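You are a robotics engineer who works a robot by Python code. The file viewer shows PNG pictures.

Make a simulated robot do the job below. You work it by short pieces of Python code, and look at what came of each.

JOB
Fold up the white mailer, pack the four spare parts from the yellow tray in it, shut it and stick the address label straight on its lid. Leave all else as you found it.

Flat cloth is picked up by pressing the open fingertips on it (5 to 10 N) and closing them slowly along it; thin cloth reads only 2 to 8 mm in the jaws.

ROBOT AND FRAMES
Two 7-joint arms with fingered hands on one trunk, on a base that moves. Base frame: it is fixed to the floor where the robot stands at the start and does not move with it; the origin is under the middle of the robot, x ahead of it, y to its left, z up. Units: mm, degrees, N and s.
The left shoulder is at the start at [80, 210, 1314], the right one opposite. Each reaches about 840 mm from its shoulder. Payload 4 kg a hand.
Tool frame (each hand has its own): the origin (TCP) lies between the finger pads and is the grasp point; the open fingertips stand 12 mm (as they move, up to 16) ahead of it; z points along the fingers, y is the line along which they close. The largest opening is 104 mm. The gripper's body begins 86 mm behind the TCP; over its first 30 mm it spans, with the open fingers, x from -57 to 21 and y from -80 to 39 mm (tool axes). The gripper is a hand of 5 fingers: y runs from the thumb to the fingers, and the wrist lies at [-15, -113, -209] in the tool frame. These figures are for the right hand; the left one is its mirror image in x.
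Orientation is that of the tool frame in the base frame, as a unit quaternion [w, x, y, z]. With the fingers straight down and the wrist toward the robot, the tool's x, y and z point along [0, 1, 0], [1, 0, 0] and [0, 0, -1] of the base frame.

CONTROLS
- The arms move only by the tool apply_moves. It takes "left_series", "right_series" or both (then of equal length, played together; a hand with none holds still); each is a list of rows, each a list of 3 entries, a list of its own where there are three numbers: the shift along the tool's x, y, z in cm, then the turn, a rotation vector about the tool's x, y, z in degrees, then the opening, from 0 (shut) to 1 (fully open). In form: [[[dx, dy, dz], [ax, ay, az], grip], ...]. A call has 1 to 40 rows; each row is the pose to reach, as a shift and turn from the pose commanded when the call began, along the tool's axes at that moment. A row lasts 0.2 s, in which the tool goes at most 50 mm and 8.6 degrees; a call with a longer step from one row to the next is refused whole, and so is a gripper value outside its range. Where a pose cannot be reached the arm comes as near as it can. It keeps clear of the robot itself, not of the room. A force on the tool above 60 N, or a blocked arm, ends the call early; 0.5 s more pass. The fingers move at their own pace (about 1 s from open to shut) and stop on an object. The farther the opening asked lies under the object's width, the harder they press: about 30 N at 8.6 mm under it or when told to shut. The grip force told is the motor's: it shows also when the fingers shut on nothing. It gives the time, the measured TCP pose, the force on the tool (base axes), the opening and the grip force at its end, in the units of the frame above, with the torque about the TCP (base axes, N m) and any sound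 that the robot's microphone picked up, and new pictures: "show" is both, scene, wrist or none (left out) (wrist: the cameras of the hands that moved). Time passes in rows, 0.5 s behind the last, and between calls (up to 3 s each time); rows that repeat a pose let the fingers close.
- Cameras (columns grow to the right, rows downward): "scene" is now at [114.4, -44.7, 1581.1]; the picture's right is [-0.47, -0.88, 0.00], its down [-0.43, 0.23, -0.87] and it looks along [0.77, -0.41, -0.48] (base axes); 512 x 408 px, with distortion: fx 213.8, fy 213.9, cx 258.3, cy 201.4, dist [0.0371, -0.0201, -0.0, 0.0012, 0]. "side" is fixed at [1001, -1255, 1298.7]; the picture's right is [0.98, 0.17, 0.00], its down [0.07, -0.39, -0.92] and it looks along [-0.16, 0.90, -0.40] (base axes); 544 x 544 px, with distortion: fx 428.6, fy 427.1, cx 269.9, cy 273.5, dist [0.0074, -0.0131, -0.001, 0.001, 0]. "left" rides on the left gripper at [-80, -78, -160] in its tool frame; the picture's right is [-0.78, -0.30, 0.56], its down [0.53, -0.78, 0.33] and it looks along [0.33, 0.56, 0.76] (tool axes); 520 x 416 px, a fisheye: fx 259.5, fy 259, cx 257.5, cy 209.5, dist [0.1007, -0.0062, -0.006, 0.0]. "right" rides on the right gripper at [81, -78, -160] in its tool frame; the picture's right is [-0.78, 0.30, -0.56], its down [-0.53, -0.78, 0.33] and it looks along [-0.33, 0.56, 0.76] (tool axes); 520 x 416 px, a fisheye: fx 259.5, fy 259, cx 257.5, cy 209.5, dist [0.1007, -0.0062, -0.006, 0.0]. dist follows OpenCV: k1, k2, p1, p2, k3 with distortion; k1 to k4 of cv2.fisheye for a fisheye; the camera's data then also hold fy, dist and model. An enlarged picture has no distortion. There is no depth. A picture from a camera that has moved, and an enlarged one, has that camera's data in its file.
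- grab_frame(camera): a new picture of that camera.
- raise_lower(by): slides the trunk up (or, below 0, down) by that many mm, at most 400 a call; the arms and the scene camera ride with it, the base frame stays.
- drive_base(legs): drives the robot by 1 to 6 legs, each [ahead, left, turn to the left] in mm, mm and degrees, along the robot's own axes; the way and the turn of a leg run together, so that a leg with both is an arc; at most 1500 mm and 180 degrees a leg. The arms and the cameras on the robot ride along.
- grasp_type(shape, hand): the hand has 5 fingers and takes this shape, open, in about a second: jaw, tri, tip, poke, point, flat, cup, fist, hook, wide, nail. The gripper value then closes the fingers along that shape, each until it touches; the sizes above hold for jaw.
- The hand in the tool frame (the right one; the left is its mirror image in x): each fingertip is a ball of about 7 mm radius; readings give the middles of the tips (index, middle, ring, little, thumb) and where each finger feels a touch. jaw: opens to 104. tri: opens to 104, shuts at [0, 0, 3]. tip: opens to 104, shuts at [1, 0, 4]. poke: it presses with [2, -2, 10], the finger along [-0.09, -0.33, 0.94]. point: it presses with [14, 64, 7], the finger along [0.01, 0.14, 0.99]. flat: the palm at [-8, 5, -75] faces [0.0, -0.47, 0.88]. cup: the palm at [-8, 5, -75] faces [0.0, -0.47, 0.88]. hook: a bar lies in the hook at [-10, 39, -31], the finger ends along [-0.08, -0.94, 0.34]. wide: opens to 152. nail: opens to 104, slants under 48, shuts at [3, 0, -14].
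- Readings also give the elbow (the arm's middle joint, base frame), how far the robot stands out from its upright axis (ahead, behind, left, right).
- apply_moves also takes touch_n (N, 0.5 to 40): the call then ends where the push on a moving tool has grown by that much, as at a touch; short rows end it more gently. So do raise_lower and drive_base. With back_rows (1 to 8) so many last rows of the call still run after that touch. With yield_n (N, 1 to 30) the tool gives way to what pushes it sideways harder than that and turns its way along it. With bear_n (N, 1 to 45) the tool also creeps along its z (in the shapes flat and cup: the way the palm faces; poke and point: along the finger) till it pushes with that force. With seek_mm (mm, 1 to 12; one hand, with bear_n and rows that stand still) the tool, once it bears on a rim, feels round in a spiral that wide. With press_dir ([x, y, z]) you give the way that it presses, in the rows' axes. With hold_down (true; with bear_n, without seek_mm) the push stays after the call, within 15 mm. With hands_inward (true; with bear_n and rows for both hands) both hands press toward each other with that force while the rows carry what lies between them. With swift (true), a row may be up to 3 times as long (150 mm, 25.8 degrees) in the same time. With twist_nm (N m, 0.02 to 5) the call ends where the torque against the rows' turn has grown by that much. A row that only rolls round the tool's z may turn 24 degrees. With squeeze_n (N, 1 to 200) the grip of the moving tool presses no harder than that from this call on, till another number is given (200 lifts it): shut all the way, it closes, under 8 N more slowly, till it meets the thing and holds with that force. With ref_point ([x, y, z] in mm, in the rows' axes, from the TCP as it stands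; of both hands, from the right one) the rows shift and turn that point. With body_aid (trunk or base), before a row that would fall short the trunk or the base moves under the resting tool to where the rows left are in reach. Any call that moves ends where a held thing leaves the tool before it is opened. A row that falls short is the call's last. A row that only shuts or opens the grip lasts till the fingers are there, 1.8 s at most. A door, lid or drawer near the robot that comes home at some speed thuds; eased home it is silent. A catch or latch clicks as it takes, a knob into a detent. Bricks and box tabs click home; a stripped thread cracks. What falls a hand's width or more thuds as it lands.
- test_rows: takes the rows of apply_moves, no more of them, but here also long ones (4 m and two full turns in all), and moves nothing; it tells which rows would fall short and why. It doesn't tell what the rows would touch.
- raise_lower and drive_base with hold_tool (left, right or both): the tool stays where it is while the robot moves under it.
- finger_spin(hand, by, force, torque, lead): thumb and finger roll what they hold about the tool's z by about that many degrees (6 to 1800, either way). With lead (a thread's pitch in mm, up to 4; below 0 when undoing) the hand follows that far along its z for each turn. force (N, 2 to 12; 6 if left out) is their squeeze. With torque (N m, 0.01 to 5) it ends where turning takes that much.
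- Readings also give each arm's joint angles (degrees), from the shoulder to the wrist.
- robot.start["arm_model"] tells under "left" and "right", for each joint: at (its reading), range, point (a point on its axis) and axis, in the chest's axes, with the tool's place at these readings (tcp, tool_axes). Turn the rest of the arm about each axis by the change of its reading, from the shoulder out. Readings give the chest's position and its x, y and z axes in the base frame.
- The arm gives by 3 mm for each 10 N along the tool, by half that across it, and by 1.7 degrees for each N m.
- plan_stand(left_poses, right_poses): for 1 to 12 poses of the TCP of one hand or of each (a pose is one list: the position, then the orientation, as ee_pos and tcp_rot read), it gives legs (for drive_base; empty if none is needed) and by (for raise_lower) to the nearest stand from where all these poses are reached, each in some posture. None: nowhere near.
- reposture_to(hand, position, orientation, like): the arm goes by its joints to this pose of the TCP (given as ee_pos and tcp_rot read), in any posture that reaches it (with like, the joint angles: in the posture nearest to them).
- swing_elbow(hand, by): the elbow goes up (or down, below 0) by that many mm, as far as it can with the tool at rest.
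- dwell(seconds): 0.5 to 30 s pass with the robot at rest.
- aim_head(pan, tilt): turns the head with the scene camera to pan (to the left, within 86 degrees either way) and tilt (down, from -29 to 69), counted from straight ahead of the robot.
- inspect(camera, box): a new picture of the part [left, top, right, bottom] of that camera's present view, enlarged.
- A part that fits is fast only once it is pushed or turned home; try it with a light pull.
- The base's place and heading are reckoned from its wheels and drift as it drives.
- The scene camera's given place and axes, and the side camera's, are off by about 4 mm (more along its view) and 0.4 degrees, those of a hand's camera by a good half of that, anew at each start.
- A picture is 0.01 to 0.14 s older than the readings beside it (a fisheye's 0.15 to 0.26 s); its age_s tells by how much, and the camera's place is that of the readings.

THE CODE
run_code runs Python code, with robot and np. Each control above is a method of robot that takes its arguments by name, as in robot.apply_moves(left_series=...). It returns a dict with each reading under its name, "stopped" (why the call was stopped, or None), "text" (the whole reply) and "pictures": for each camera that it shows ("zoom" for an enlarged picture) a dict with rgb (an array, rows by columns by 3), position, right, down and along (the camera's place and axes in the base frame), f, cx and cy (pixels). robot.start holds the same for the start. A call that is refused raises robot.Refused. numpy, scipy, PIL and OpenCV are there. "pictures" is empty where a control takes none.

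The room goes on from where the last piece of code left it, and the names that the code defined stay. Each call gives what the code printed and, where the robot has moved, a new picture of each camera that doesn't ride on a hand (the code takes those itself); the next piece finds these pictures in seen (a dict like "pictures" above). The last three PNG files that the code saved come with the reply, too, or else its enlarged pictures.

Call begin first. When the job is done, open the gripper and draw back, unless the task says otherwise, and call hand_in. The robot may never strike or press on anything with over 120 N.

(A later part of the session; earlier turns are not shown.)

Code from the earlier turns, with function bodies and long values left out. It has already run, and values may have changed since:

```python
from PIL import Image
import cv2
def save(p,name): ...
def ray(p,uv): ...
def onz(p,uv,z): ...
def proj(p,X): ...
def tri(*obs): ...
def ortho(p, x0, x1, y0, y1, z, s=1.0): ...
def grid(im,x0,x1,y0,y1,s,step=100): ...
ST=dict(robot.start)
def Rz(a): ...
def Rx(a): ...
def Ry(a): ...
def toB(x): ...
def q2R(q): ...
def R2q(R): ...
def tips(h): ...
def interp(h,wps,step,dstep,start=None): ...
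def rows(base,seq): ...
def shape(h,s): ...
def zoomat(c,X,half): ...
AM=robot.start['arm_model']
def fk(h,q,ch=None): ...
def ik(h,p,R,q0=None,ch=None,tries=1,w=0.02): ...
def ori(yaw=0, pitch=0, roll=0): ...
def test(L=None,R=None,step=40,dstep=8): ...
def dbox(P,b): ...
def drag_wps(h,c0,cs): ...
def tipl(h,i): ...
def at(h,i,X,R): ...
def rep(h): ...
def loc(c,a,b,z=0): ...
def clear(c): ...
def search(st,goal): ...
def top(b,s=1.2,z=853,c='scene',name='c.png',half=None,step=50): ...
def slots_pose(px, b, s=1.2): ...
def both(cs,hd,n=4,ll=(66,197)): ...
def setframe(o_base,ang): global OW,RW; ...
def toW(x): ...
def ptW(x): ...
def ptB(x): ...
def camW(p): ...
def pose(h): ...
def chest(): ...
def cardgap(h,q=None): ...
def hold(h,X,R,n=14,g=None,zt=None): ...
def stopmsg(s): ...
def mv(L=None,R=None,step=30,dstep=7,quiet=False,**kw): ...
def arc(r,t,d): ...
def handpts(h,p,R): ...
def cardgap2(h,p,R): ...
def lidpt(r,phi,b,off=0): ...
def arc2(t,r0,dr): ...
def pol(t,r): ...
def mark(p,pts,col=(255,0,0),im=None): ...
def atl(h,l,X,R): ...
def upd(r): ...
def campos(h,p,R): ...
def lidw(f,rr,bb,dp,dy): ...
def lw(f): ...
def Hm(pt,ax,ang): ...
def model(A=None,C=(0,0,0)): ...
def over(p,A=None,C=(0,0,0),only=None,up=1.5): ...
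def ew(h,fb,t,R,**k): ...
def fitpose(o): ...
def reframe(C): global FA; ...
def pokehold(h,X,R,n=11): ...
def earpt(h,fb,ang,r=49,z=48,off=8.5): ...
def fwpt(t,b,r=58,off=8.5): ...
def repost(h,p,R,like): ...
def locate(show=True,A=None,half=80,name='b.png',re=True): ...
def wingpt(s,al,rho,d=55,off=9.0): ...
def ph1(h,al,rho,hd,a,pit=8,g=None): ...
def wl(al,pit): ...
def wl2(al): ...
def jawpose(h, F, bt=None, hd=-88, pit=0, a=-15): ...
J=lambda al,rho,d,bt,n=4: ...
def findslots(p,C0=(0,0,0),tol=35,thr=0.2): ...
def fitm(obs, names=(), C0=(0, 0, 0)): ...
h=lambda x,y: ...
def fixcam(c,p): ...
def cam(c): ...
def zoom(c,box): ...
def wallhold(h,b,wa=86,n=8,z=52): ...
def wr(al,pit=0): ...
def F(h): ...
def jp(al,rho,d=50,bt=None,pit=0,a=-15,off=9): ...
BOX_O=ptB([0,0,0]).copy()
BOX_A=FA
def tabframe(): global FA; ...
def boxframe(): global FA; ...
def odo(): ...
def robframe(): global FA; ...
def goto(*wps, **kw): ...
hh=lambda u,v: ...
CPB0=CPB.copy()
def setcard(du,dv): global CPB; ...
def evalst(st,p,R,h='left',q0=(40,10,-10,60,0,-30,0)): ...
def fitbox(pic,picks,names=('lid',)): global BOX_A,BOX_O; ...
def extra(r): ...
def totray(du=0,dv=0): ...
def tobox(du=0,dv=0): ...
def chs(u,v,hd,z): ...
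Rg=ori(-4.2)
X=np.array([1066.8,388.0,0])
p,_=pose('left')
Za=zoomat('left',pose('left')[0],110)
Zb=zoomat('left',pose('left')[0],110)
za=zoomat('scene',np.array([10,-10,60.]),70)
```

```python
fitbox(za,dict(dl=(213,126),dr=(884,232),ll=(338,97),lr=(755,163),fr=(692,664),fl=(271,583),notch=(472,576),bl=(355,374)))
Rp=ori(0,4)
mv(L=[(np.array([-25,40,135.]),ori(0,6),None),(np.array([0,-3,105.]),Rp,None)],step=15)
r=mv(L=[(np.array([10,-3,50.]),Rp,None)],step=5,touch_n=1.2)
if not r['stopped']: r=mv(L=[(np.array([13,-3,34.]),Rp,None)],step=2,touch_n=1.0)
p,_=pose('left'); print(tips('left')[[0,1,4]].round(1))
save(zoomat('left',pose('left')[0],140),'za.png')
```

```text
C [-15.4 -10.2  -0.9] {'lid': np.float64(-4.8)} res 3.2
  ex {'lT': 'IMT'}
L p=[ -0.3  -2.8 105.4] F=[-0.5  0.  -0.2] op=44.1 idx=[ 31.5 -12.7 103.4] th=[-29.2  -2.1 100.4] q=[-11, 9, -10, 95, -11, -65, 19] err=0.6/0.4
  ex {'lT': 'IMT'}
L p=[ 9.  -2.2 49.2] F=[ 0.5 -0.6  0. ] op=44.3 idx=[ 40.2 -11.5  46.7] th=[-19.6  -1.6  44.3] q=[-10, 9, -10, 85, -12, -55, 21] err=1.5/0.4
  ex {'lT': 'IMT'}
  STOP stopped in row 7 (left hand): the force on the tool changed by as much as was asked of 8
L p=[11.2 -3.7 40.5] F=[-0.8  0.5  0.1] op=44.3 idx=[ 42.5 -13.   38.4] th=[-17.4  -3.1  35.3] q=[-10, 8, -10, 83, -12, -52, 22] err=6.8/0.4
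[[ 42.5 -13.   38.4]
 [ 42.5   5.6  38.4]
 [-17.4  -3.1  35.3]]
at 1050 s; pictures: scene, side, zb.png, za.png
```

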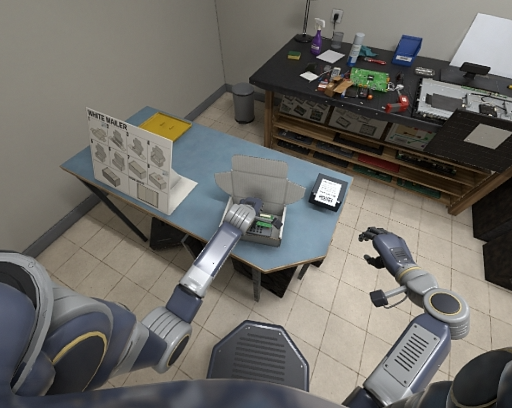

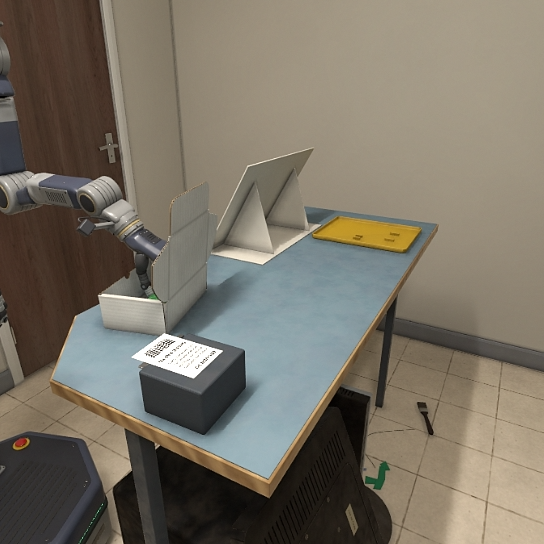

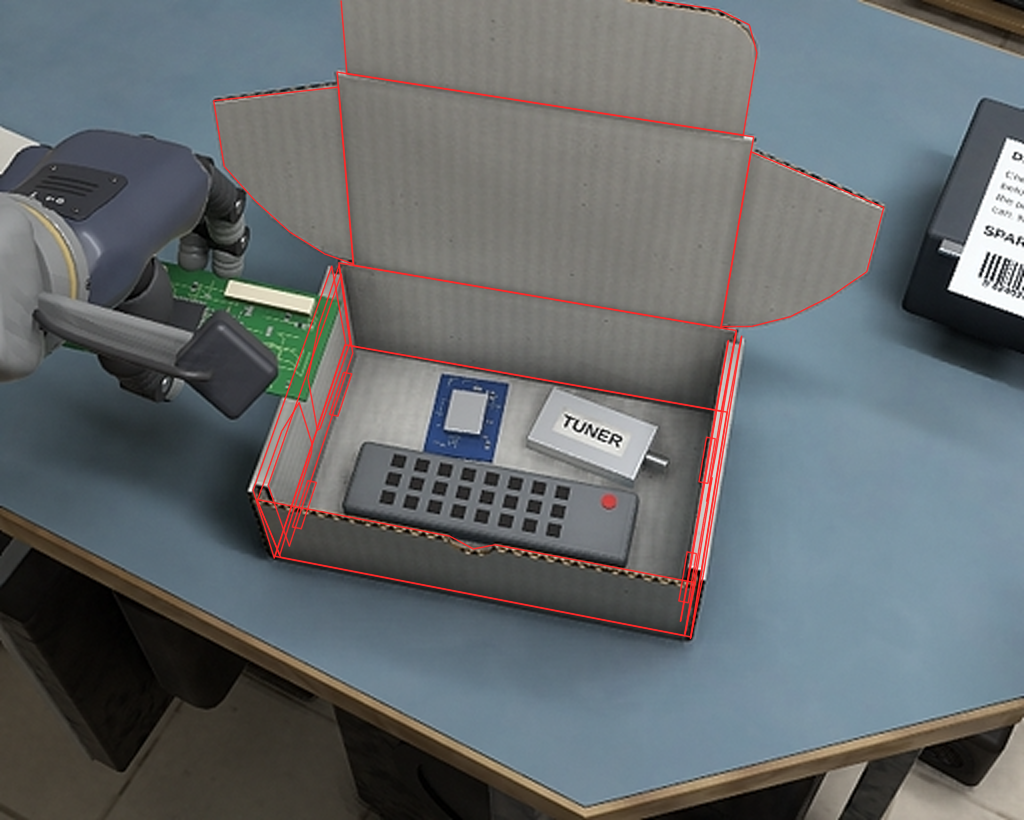

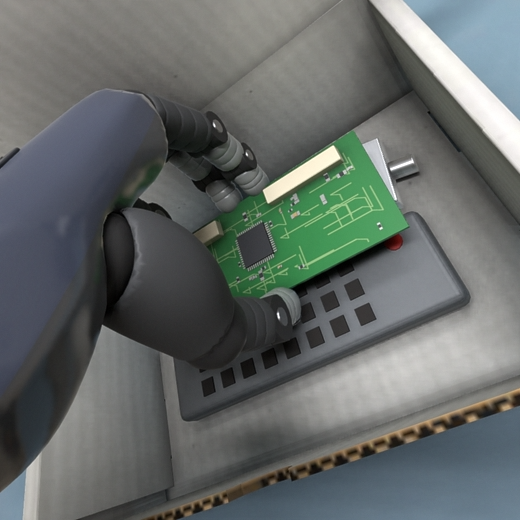

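```python
r=mv(L=[(np.array([7,-3,38.]),Rp,None),(np.array([7,-3,35.]),Rp,None)],step=2,touch_n=1.5)
p,_=pose('left')
mv(L=[(p,Rp,0.55,4),(p,Rp,0.55,1)])
mv(L=[(p+[-6,0,25],Rp,0.55),(p+[-20,0,90],Rp,0.55)],step=12)
mv(L=[(np.array([-90,110,165.]),ori(-5,8),0.45)],step=25)
za=zoomat('scene',np.array([10,0,60.]),70); Image.fromarray(over(za,{},only=['floor','fw'],up=2)).save('zb.png')
tabframe(); save(zoomat('scene',np.array([690,230,980.]),52),'za.png'); boxframe()
```

```text
ex {'lT': 'IMT'}
L p=[ 8.1 -3.1 35.4] F=[ 0.4 -0.5  0.7] op=44.3 idx=[ 39.4 -12.4  33.1] th=[-20.5  -2.6  30.3] q=[-11, 8, -10, 83, -13, -52, 22] err=1.2/0.2
L p=[ 8.  -2.9 35.3] F=[-0.8 -0.1  0.2] op=56.9 idx=[ 43.4 -12.4  33.2] th=[-27.2  -3.2  30.3] q=[-11, 8, -10, 83, -13, -52, 22] err=0.2/0.1
L p=[-13.4  -2.6 124.8] F=[-0.3  0.5  0.6] op=56.9 idx=[ 22.  -12.2 122.9] th=[-48.7  -3.  119.7] q=[-11, 8, -10, 100, -11, -69, 19] err=1.7/0.4
L p=[-89.3 110.2 167.1] F=[-0.9 -0.6 -0.1] op=46.4 idx=[-60.1  98.2 168.6] th=[-119.1  112.8  160.1] q=[3, -9, 4, 122, 12, -69, -15] err=2.2/0.5
at 1057 s; pictures: scene, side, zb.png, za.png
```

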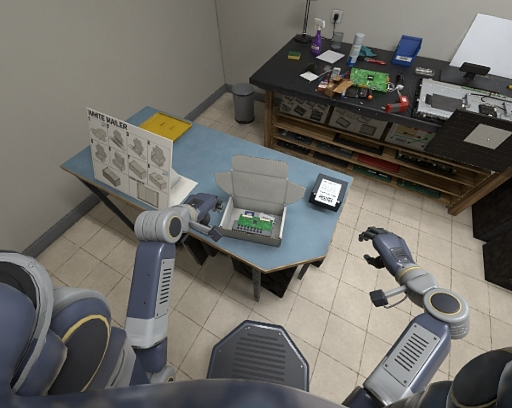

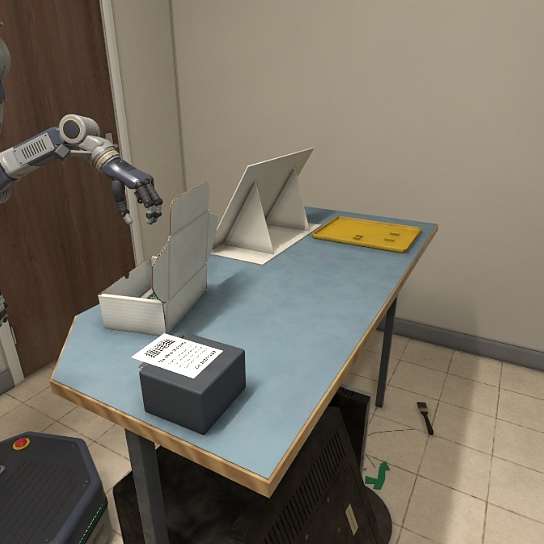

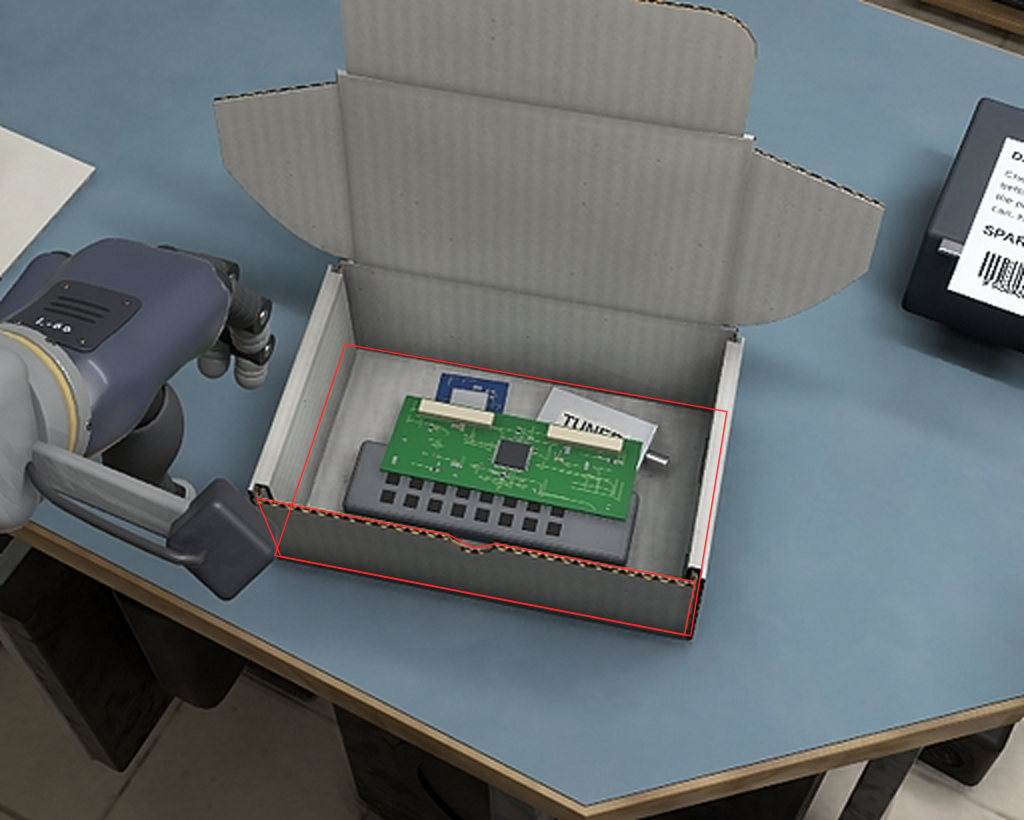

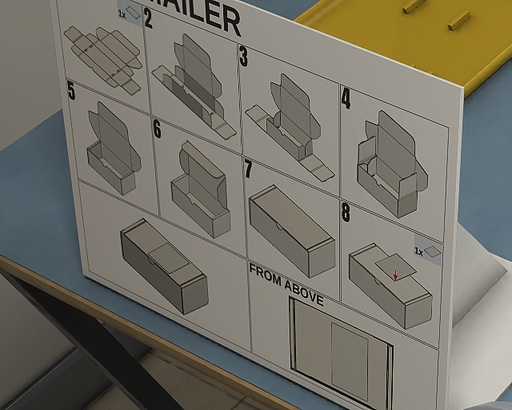

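```python
bo=Rz(19.2)@BOX_O; ba=BOX_A+19.2; print('box',bo.round(),round(ba,1),odo())
mv(L=[(np.array([-130,110,170.]),ori(-10,10),0.45)],step=25,quiet=True)
tgt=bo+Rz(ba)@np.array([-485,-25,0.]); print(tgt.round())
upd(robot.raise_lower(by=60))
goto((tgt[0],tgt[1],ba))
boxframe(); upd(robot.aim_head(pan=0,tilt=55))
za=zoomat('scene',np.array([10,0,80.]),70)
Image.fromarray(over(za,{},only=['floor'],up=2)).save('zb.png')
pA=cam('scene'); Image.fromarray(cv2.resize(np.ascontiguousarray(pA['rgb']),None,fx=2,fy=2,interpolation=cv2.INTER_CUBIC)).save('za.png')
print(rep('left'));print(rep('right')); print(ST['trunk travel left (down, up)'])
```

```text
box [ 697. -296.  850.] 11.4 [ 232.4 -507.5   14.9]
[ 226. -417.  850.]
drive [ 225.1 -417.4   11.6] None None [449.0, 270.0, 298.0, 380.0]
L p=[-106.   175.8  228.1] F=[0.  0.5 0.3] op=46.4 idx=[-77.9 160.4 228.9] th=[-135.   182.5  220.4] q=[5, -18, 7, 128, 21, -67, -25]
R p=[ -81.8 -286.9  204.8] F=[ 0.8 -0.2 -0.7] op=37.9 idx=[ -59.9 -275.3  211.7] th=[-102.9 -293.   191.9] q=[45, -19, -4, 115, 54, -64, -67]
[-799.0, 41.0]
at 1063 s; pictures: scene, side, zb.png, za.png
```

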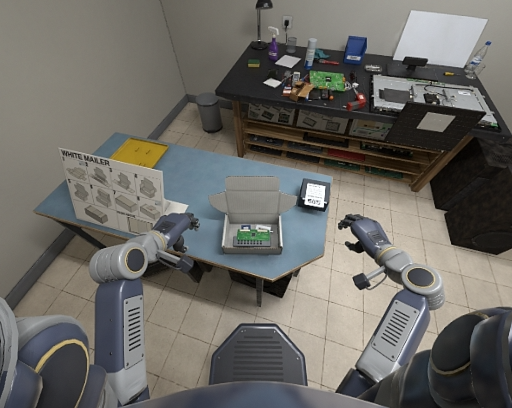

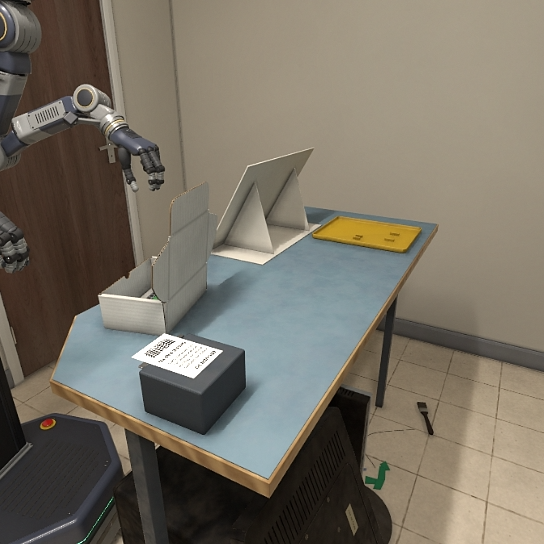

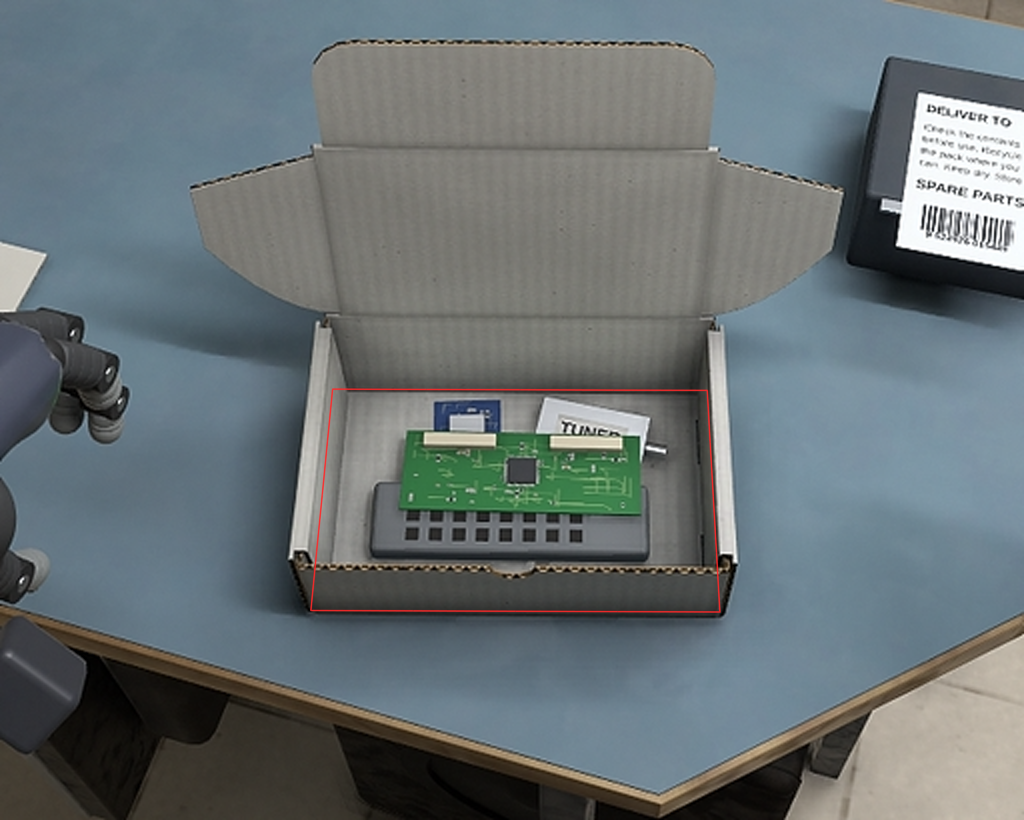

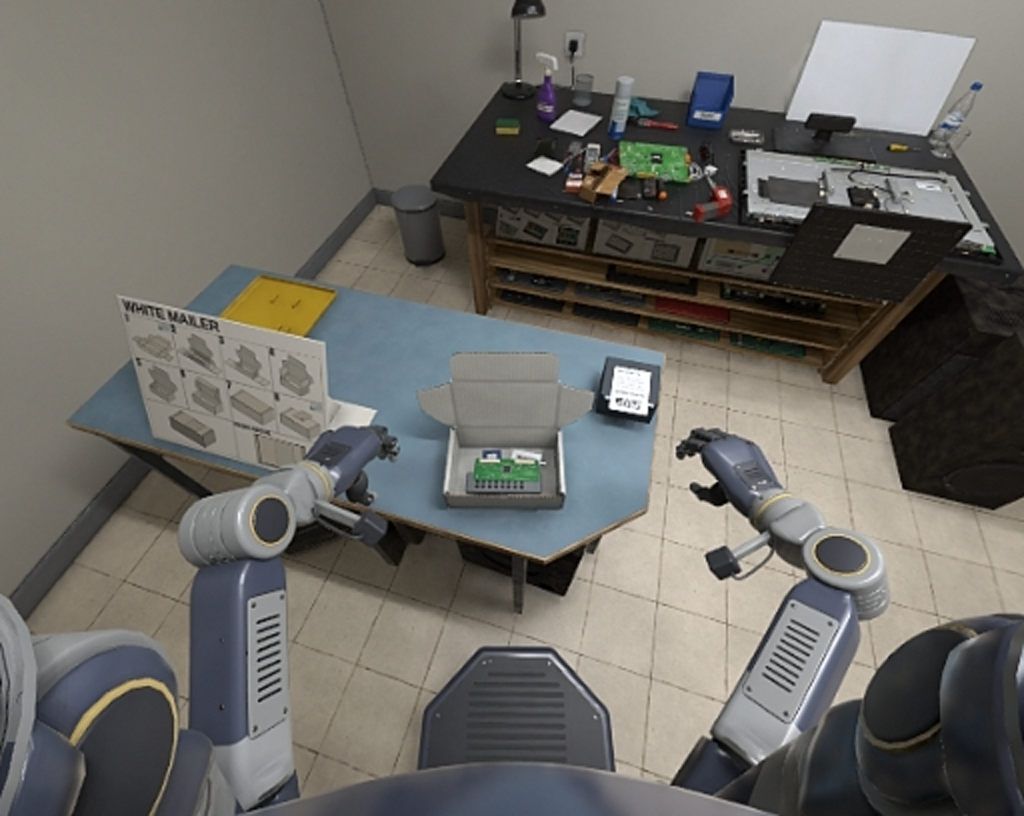

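```python
cr=ptB(onz(pA,hh(326,342),268)); cl=ptB(onz(pA,hh(116,295),268))
print('card top corners (table frame)',(Rz(19.2)@cr).round(),(Rz(19.2)@cl).round())
# rigidly place the card cloud from its two top corners
c0r=Rz(-19.2)@np.array([771,78,1118.]); c0l=Rz(-19.2)@np.array([771,498,1118.])
dth=np.degrees(np.arctan2(*(cl-cr)[[1,0]])-np.arctan2(*(c0l-c0r)[[1,0]])); CPB=(CPB0-c0r)@Rz(dth).T+cr; print(dth)
fitbox(za,dict(dl=(191,187),dr=(843,190),ll=(312,146),lr=(719,148),fr=(723,615),fl=(307,612),notch=(514,575),bl=(345,392)))
print('card corner in box frame',ptW(cr).round())
HG=np.array([70.9,0,75.4])
def lidax(ph):
    f=np.radians(ph); return np.array([-np.cos(f),0,np.sin(f)]),np.array([-np.sin(f),0,-np.cos(f)])
def lidpt(ph,s,b=0,off=0): es,en=lidax(ph); return HG+s*es-off*en+[0,b,0]
def dustpt(h,ph,de,s,t,off=8.5):
    sg=1 if h=='left' else -1; es,en=lidax(ph); d=np.radians(de); eb=np.array([0,sg,0.])
    return HG+s*es+97.7*eb+t*(np.cos(d)*eb+np.sin(d)*en)+off*(np.sin(d)*eb-np.cos(d)*en)
def tuckpt(ph,ta,t,b=0,off=0):
    es,en=lidax(ph-ta); return lidpt(ph,130,b)+t*es-off*en
IDX={'left':np.array([-1.5,59,3.5]),'right':np.array([1.5,59,3.5])}
def chk(h,p,R,q0=None):
    q,e=ik(h,np.array(p,float),R,q0); lo,hi=np.array(AM[h]['range']).T
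    _,_,pts=fk(h,q)
    print(h,np.round(p),'e',round(e,1),'q',q.round().astype(int).tolist(),'mar',round(np.minimum(q-lo,hi-q).min()),'card',cardgap(h,q),cardgap2(h,np.array(p,float),R),'elb',pts[3].round()); return q
PH=98
q=None
for ta,pit in((0,0),(30,25),(60,50),(90,75)): q=chk('left',tuckpt(PH,ta,50,10),ori(0,pit),q)
chk('right',tuckpt(PH,0,50,-10),ori(0,0))
for h_,sg in(('left',-1),('right',1)):
    Rd=ori(sg*62,12); q=None
    for ph,de,s,t in((98,-5,85,48),(98,92,85,48),(70,93,95,30),(45,93,95,30)):
        q=chk(h_,dustpt(h_,ph,de,s,t)-Rd@IDX[h_],Rd,q)
```

```text
card top corners (table frame) [ 756.   21. 1118.] [ 786.  445. 1118.]
-4.0269980677757795
C [-0.6 -1.  -0.2] {'lid': np.float64(-4.9)} res 4.5
card corner in box frame [120. 301. 268.]
left [ 96.  10. 254.] e 0.0 q [-21, 35, -3, 79, -12, -81, 22] mar 34 card [401, 356, 293] 237.0 elb [-259.  131.  319.]
left [ 70.  10. 250.] e 0.0 q [-23, 13, -7, 95, -31, -55, 36] mar 52 card [452, 387, 299] 240.0 elb [-360.  167.  278.]
left [ 50.  10. 235.] e 0.0 q [-27, -1, -9, 89, -88, -35, 90] mar 58 card [498, 398, 308] 248.0 elb [-429.  199.  275.]
left [ 39.  10. 211.] e 0.0 q [-25, 2, -12, 61, -140, -61, 142] mar 24 card [486, 375, 312] 255.0 elb [-413.  192.  274.]
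right [ 96. -10. 254.] e 0.0 q [-16, 40, -20, 74, -8, -81, 34] mar 34 card [607, 404, 313] 276.0 elb [-231. -192.  333.]
left [ 69. 197. 149.] e 0.0 q [16, 33, 7, 57, 45, -86, -87] mar 29 card [370, 132, 74] 31.0 elb [-267.  224.  312.]
left [  9. 157. 157.] e 0.0 q [13, 19, 6, 77, 46, -88, -80] mar 27 card [417, 183, 145] 100.0 elb [-329.  201.  285.]
left [-16. 157. 145.] e 0.0 q [14, 14, 7, 81, 47, -88, -81] mar 27 card [437, 199, 159] 114.0 elb [-353.  195.  279.]
left [-44. 157. 112.] e 0.0 q [14, 9, 7, 81, 48, -85, -86] mar 30 card [461, 207, 169] 123.0 elb [-382.  188.  275.]
right [  69. -197.  149.] e 0.0 q [24, 30, -16, 62, 55, -77, -77] mar 38 card [716, 654, 514] 470.0 elb [-286. -294.  305.]
right [   9. -157.  157.] e 0.0 q [24, 17, -18, 81, 51, -79, -70] mar 36 card [722, 629, 481] 440.0 elb [-344. -269.  282.]
right [ -16. -157.  145.] e 0.0 q [26, 12, -17, 84, 50, -79, -73] mar 36 card [727, 635, 487] 446.0 elb [-369. -259.  277.]
right [ -44. -157.  112.] e 0.0 q [27, 6, -16, 84, 49, -77, -79] mar 38 card [732, 642, 494] 454.0 elb [-398. -245.  275.]
at 1063 s; pictures: zb.png
```

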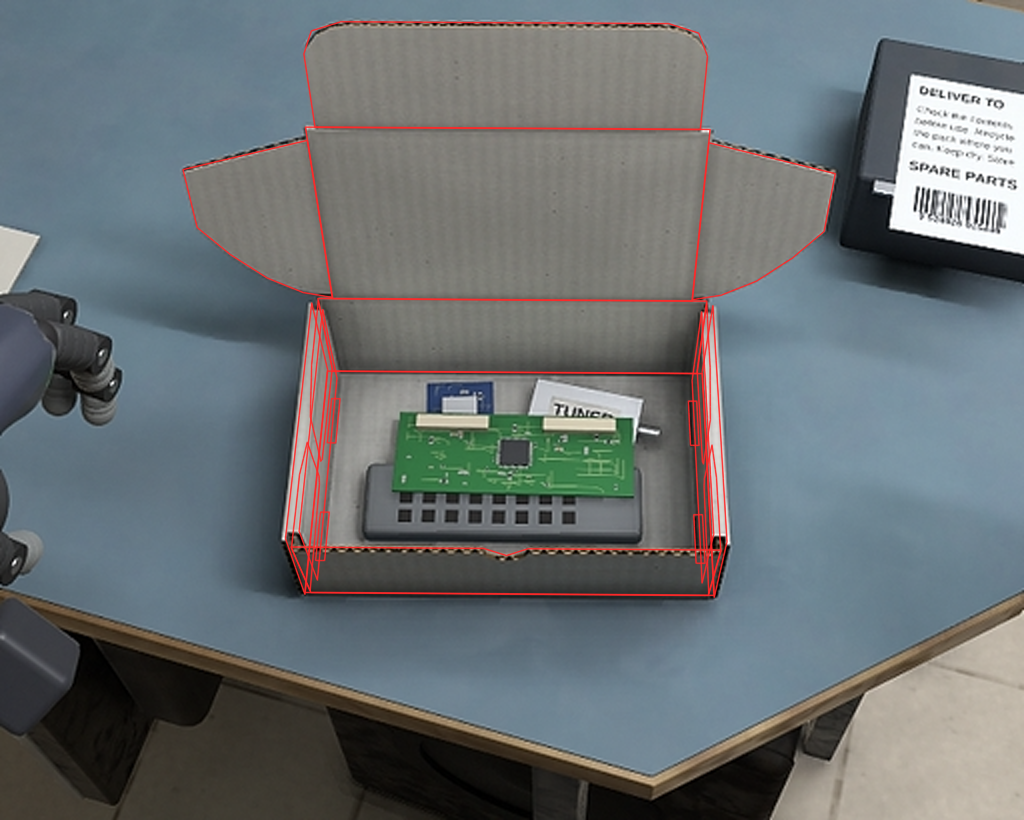

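```python
shape('right','jaw'); shape('left','tip')
Rh=ori(3,-4); Xh=tuckpt(98,0,44,-15)
mv(R=[(np.array([-20,-160,300.]),ori(8,10),0.4),(Xh+[2,0,55],Rh,0.4)],step=30)
r=mv(R=[(Xh,Rh,0.4)],step=8,touch_n=2.5)
if not r['stopped']:
    mv(R=[(Xh,Rh,0.12,4),(Xh,Rh,0,2),(Xh,Rh,0,2)],squeeze_n=18,quiet=True)
    mv(R=[(None,None,0,6)],bear_n=4,hold_down=True)
print(tips('right').round(1))
save(zoomat('side',np.array([30,0,150.]),95),'zs.png')
```

```text
R p=[ 94.8 -14.3 303.3] F=[ 0.6  0.4 -0.3] op=40.9 idx=[122.   -6.9 298.1] th=[ 66.4 -15.2 301.9] q=[-5, 50, -36, 76, 9, -91, 37] err=2.5/0.2
R p=[ 96.5 -16.3 247.9] F=[ 0.6 -0.  -0.1] op=40.9 idx=[123.7  -8.8 242.7] th=[ 68.1 -17.2 246.6] q=[-4, 45, -37, 73, 6, -83, 37] err=1.9/0.3
  ex {'rT': 'IMRLT'}
R p=[ 94.3 -15.2 246.8] F=[-0.7 -2.3  4.4] op=7.0 idx=[101.7  -8.5 243.5] th=[ 89.1 -14.6 245.7] q=[-5, 44, -38, 73, 6, -83, 38] err=0.8/0.1
[[101.7  -8.5 243.5]
 [102.5 -24.7 243. ]
 [102.6 -41.7 244.4]
 [103.7 -56.4 258.5]
 [ 89.1 -14.6 245.7]]
at 1076 s; pictures: scene, side, zs.png
```

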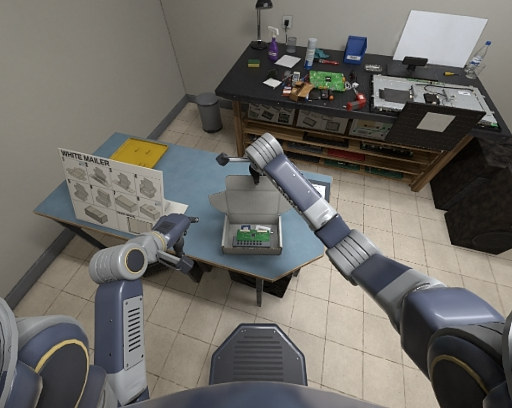

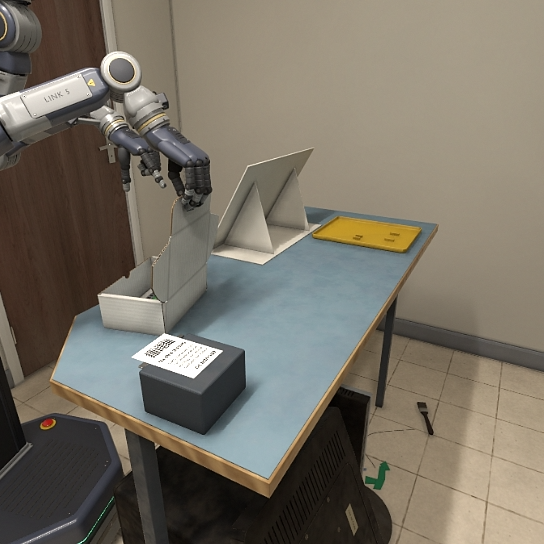

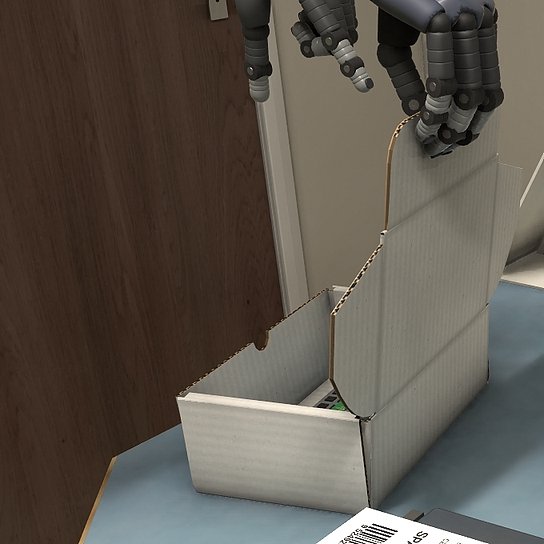

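```python
mv(L=[(None,None,1.0,3)],quiet=True)
def dw(h,ph,de,R,s=85,t=48,off=8.5): return at(h,0,dustpt(h,ph,de,s,t,off),R)
R1=ori(-25,0)
w=dw('left',98,0,R1,s=140,t=50,off=16); w2=dw('left',98,0,R1,s=85,t=50,off=16)
chk('left',w[0],R1); chk('left',w2[0],R1)
mv(L=[w],step=20)
r=mv(L=[w2],step=8,touch_n=2); print(cardgap('left'))
za=zoomat('scene',np.array([40,90,150.]),70); Image.fromarray(over(za,{},only=['dL','lid','floor'],up=2)).save('zb.png')
```

```text
left [ 53. 172. 213.] e 0.0 q [5, 22, 3, 90, 18, -81, -31] mar 34 card [405, 234, 143] 87.0 elb [-309.  193.  288.]
left [ 46. 172. 158.] e 0.0 q [5, 17, 3, 86, 19, -72, -35] mar 43 card [425, 209, 141] 87.0 elb [-335.  190.  281.]
  ex {'rT': 'IMRLT'}
L p=[ 53.2 173.1 214. ] F=[0.5 0.5 0. ] op=103.8 idx=[106.1 148.6 212.7] th=[ -0.1 199.1 213.8] q=[4, 22, 5, 91, 18, -82, -32] err=1.6/0.3
  ex {'lT': 'I', 'rT': 'IMRLT'}
  STOP stopped in row 8 (left hand): the force on the tool changed by as much as was asked of 8
L p=[ 45.3 171.8 158.9] F=[0.6 0.5 0. ] op=102.8 idx=[ 96.  148.  156.1] th=[ -9.4 197.4 157.2] q=[3, 17, 5, 86, 19, -72, -35] err=0.7/0.1
[426, 210, 141]
at 1082 s; pictures: scene, side, zb.png
```

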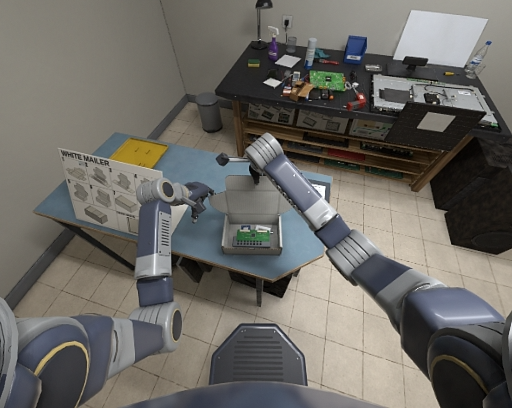

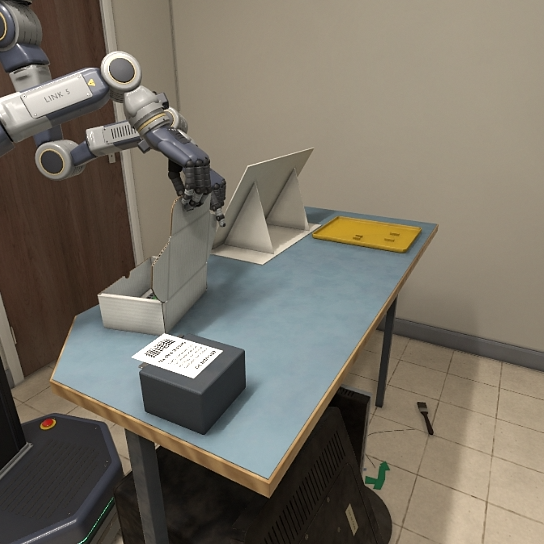

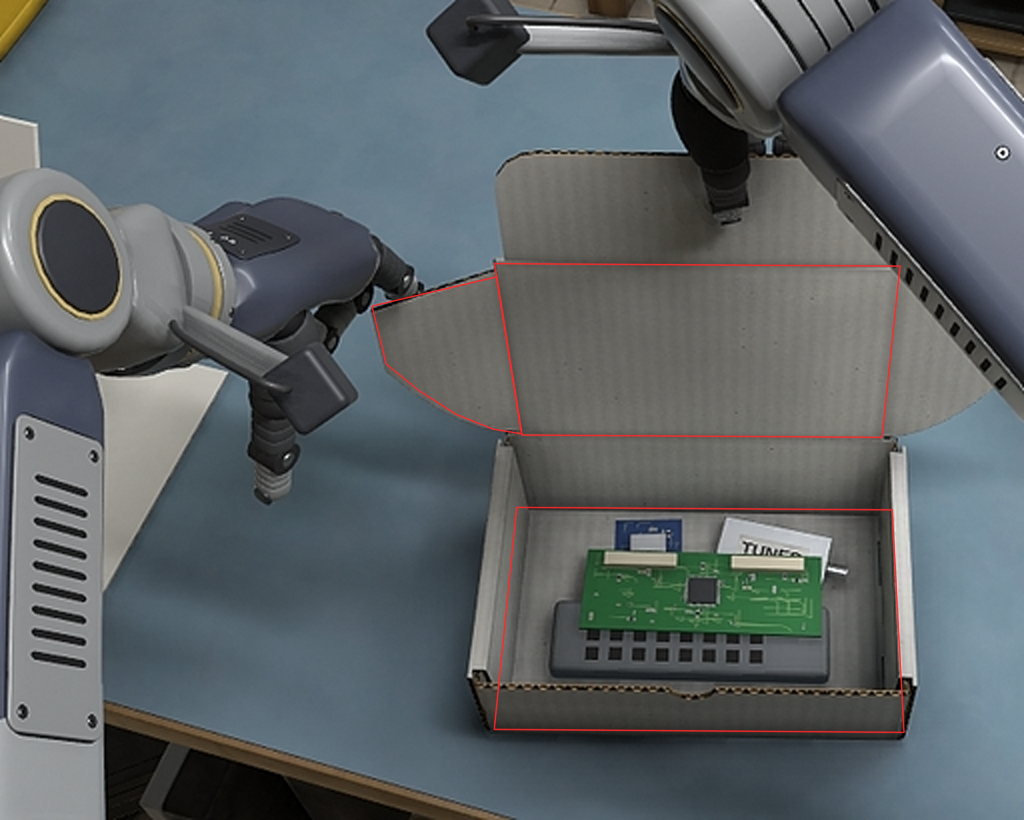

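```python
def sweep(h,segs):
    sg=-1 if h=='left' else 1; k='L' if h=='left' else 'R'
    for a0,a1 in segs:
        ws=[dw(h,98,d,ori(sg*(25+max(d,0)*0.36),max(d,0)*0.12)) for d in np.linspace(a0,a1,6)[1:]]
        r=mv(**{k:ws}); o='right' if h=='left' else 'left'; print('   other',ST[o+'_contact_force'],cardgap('left'))
        if r['stopped'] or F(h)>6: break
sweep('left',((-8,25),(25,60),(60,95)))
za=zoomat('scene',np.array([40,60,130.]),70); Image.fromarray(over(za,{'dL':95},only=['dL','lid','floor'],up=2)).save('zb.png')
```

```text
ex {'lT': 'I', 'rT': 'IMRT'}
L p=[ 24.2 175.1 160.2] F=[ 2.5 -0.   0.5] op=95.8 idx=[ 71.2 143.6 162.1] th=[-25.6 208.9 155.4] q=[7, 14, 7, 89, 28, -75, -49] err=1.7/0.7
   other [-0.8, -1.9, 3.9] [439, 220, 145]
  ex {'lT': 'I', 'rT': 'IMRT'}
L p=[  7.  171.2 159.6] F=[1.6 1.  0.1] op=96.5 idx=[ 40.2 135.7 160.5] th=[-34.1 214.6 151.6] q=[10, 14, 8, 88, 38, -81, -64] err=1.3/0.6
   other [-1.1, -1.9, 3.9] [438, 216, 152]
  ex {'lT': 'I', 'rT': 'IMRT'}
L p=[ 11.  145.1 161.7] F=[-0.1  1.   0. ] op=91.8 idx=[ 36.8 102.3 167.8] th=[-19.1 195.7 148.8] q=[10, 17, 7, 82, 45, -85, -75] err=1.6/0.5
   other [0.6, -2.2, 4.0] [425, 194, 159]
at 1087 s; pictures: scene, side, zb.png
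```

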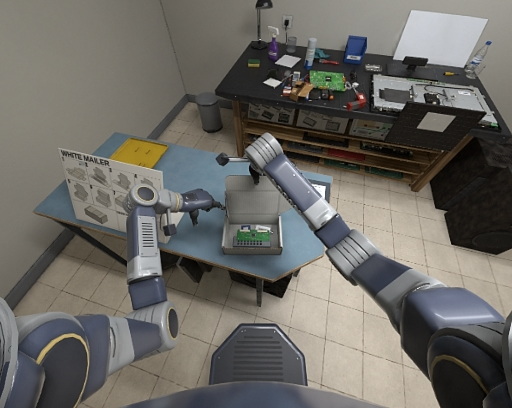

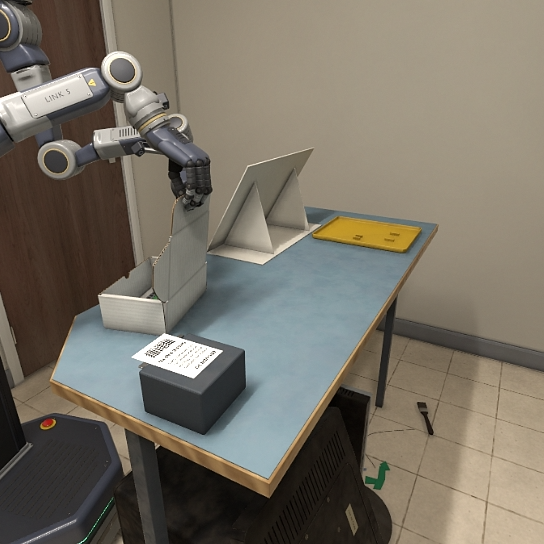

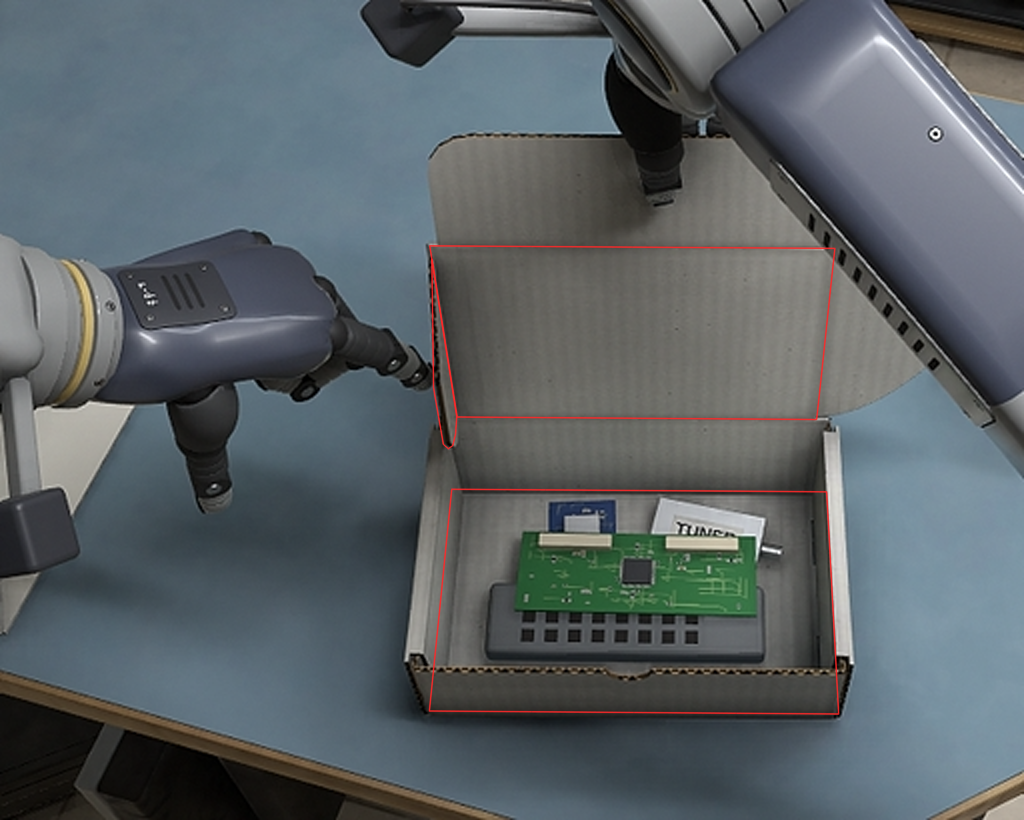

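```python
r=upd(robot.dwell(seconds=2)); print(ST['left_contact_force'],ST['right_contact_force'])
p0_,R0_=pose('right'); PH0=np.degrees(np.arctan2(p0_[2]-HG[2],-(p0_[0]-HG[0]))); RAD=np.hypot(p0_[2]-HG[2],p0_[0]-HG[0]); print(PH0,RAD)
RLd=pose('left')[1]
def rpose(ph,dr=0): return (lidpt(ph,RAD+dr,p0_[1]),Ry(-(PH0-ph))@R0_,None)
print(np.round(rpose(PH0)[0]),np.round(rpose(60)[1][:,2],2))
dr=0
def lidswing(phs):
    global dr
    for ph0,ph1 in zip(phs[:-1],phs[1:]):
        ps=np.linspace(ph0,ph1,4)[1:]
        r=mv(R=[rpose(p,dr) for p in ps],L=[dw('left',p,94,RLd,s=88,t=42) for p in ps],quiet=True)
        es,en=lidax(ph1); f=toW(ST['right_contact_force']); fl=toW(ST['left_contact_force'])
        print(ph1,'Fr',round(f@es,1),'Ft',round(-f@en,1),'Fb',round(f[1],1),'L',fl.round(1),'dr',round(dr,1))
        dr+=np.clip((f@es-2.5)*0.3,-1,2)
        if r['stopped'] or np.linalg.norm(f)>9 or np.linalg.norm(fl)>6: return False
    return True
lidswing([PH0,90,82,74,66])
za=zoomat('scene',np.array([20,60,110.]),60); Image.fromarray(over(za,{'dL':94,'lid':93-66},only=['dL','lid','floor'],up=2)).save('zb.png')
save(zoomat('left',np.array([40,100,90.]),90),'zl.png')
```

```text
[0.2, 1.8, 0.1] [0.5, -1.2, 3.3]
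98.05347842880474 172.29926066481715
[ 95. -15. 246.] [ 0.6 -0.  -0.8]
90 Fr 1.8 Ft 0.5 Fb -0.7 L [-0.2  0.5  0. ] dr 0
82 Fr 3.6 Ft 0.0 Fb 0.5 L [-0.4  0.6  0.6] dr -0.2
74 Fr 4.7 Ft 0.7 Fb 0.2 L [-0.   0.3  0.3] dr 0.1
66 Fr 4.7 Ft 0.6 Fb -1.6 L [-0.5  0.7  1.3] dr 0.8
at 1097 s; pictures: scene, side, zb.png, zl.png
```

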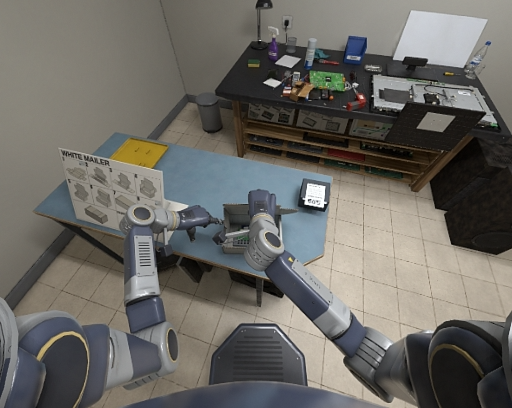

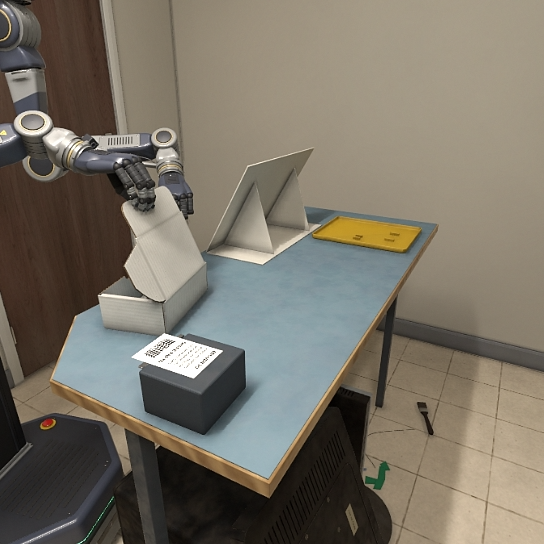

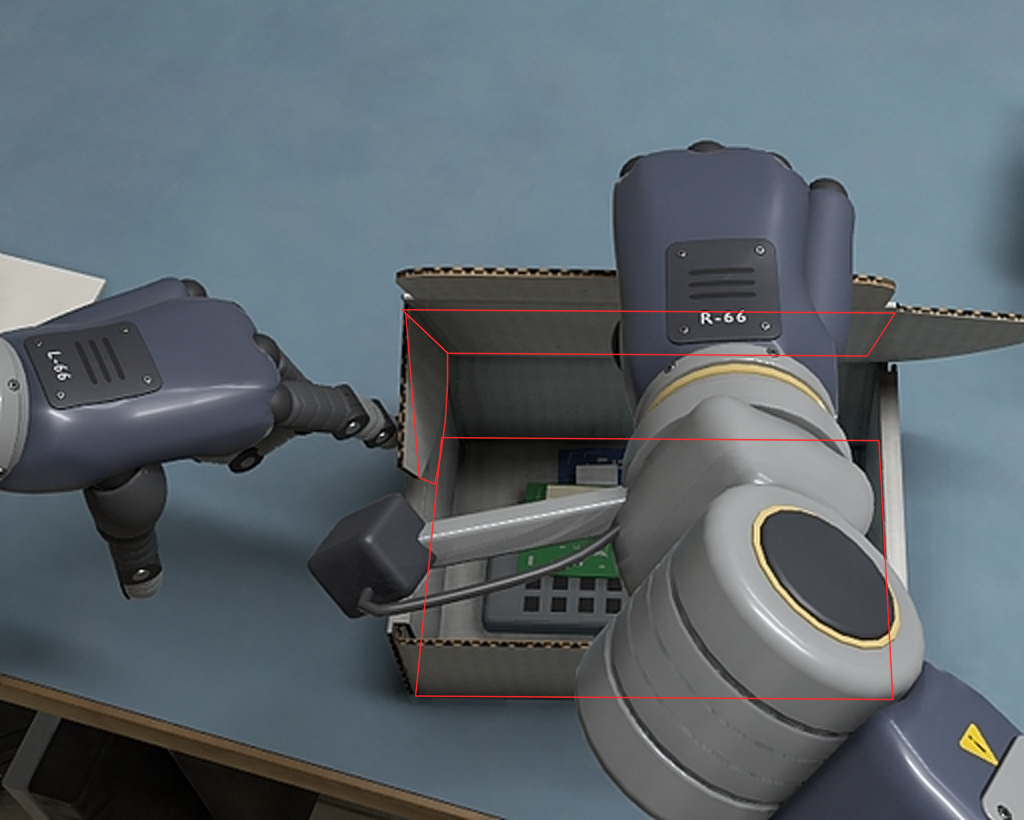

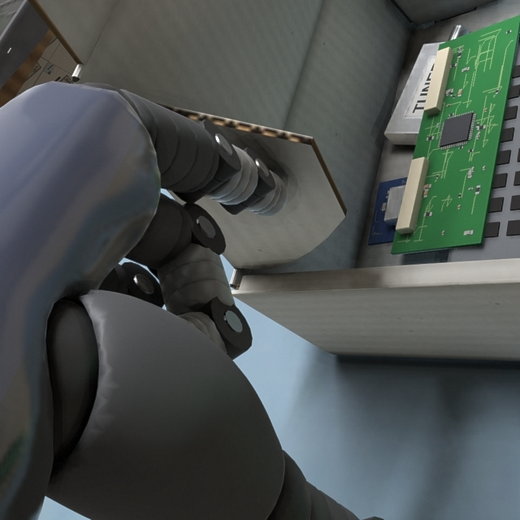

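```python
ok=lidswing([66,58,50,43])
save(zoomat('left',np.array([20,100,90.]),90),'zl.png')
za=zoomat('side',np.array([0,0,100.]),80); save(za,'zs.png')
if ok: lidswing([43,52,62,72,82,92,98])
za=zoomat('scene',np.array([20,30,110.]),70); Image.fromarray(over(za,{'dL':94,'lid':-5},only=['dL','lid','floor'],up=2)).save('zb.png')
```

```text
58 Fr 6.1 Ft 0.5 Fb -1.8 L [-0.5  1.3 -0.5] dr 1.4
50 Fr 2.9 Ft 2.7 Fb -0.7 L [ 0.9  0.5 -0.5] dr 2.5
43 Fr 2.5 Ft 1.0 Fb -0.6 L [-0.6  0.7 -0.3] dr 2.6
52 Fr 4.0 Ft 1.0 Fb 0.9 L [ 0.7  1.  -0.8] dr 2.6
62 Fr 1.5 Ft 0.5 Fb 1.2 L [-0.2  0.5  0.3] dr 3.1
72 Fr -1.4 Ft 0.1 Fb -0.1 L [-0.1  1.   0.2] dr 2.8
82 Fr -0.4 Ft -0.4 Fb 0.1 L [0.2 0.6 1.6] dr 1.8
92 Fr 0.3 Ft -1.9 Fb -1.9 L [ 0.2  0.3 -1.3] dr 0.9
98 Fr 1.8 Ft -1.1 Fb 0.2 L [ 0.6  0.2 -0.2] dr 0.3
at 1109 s; pictures: scene, side, zl.png, zs.png, zb.png
```

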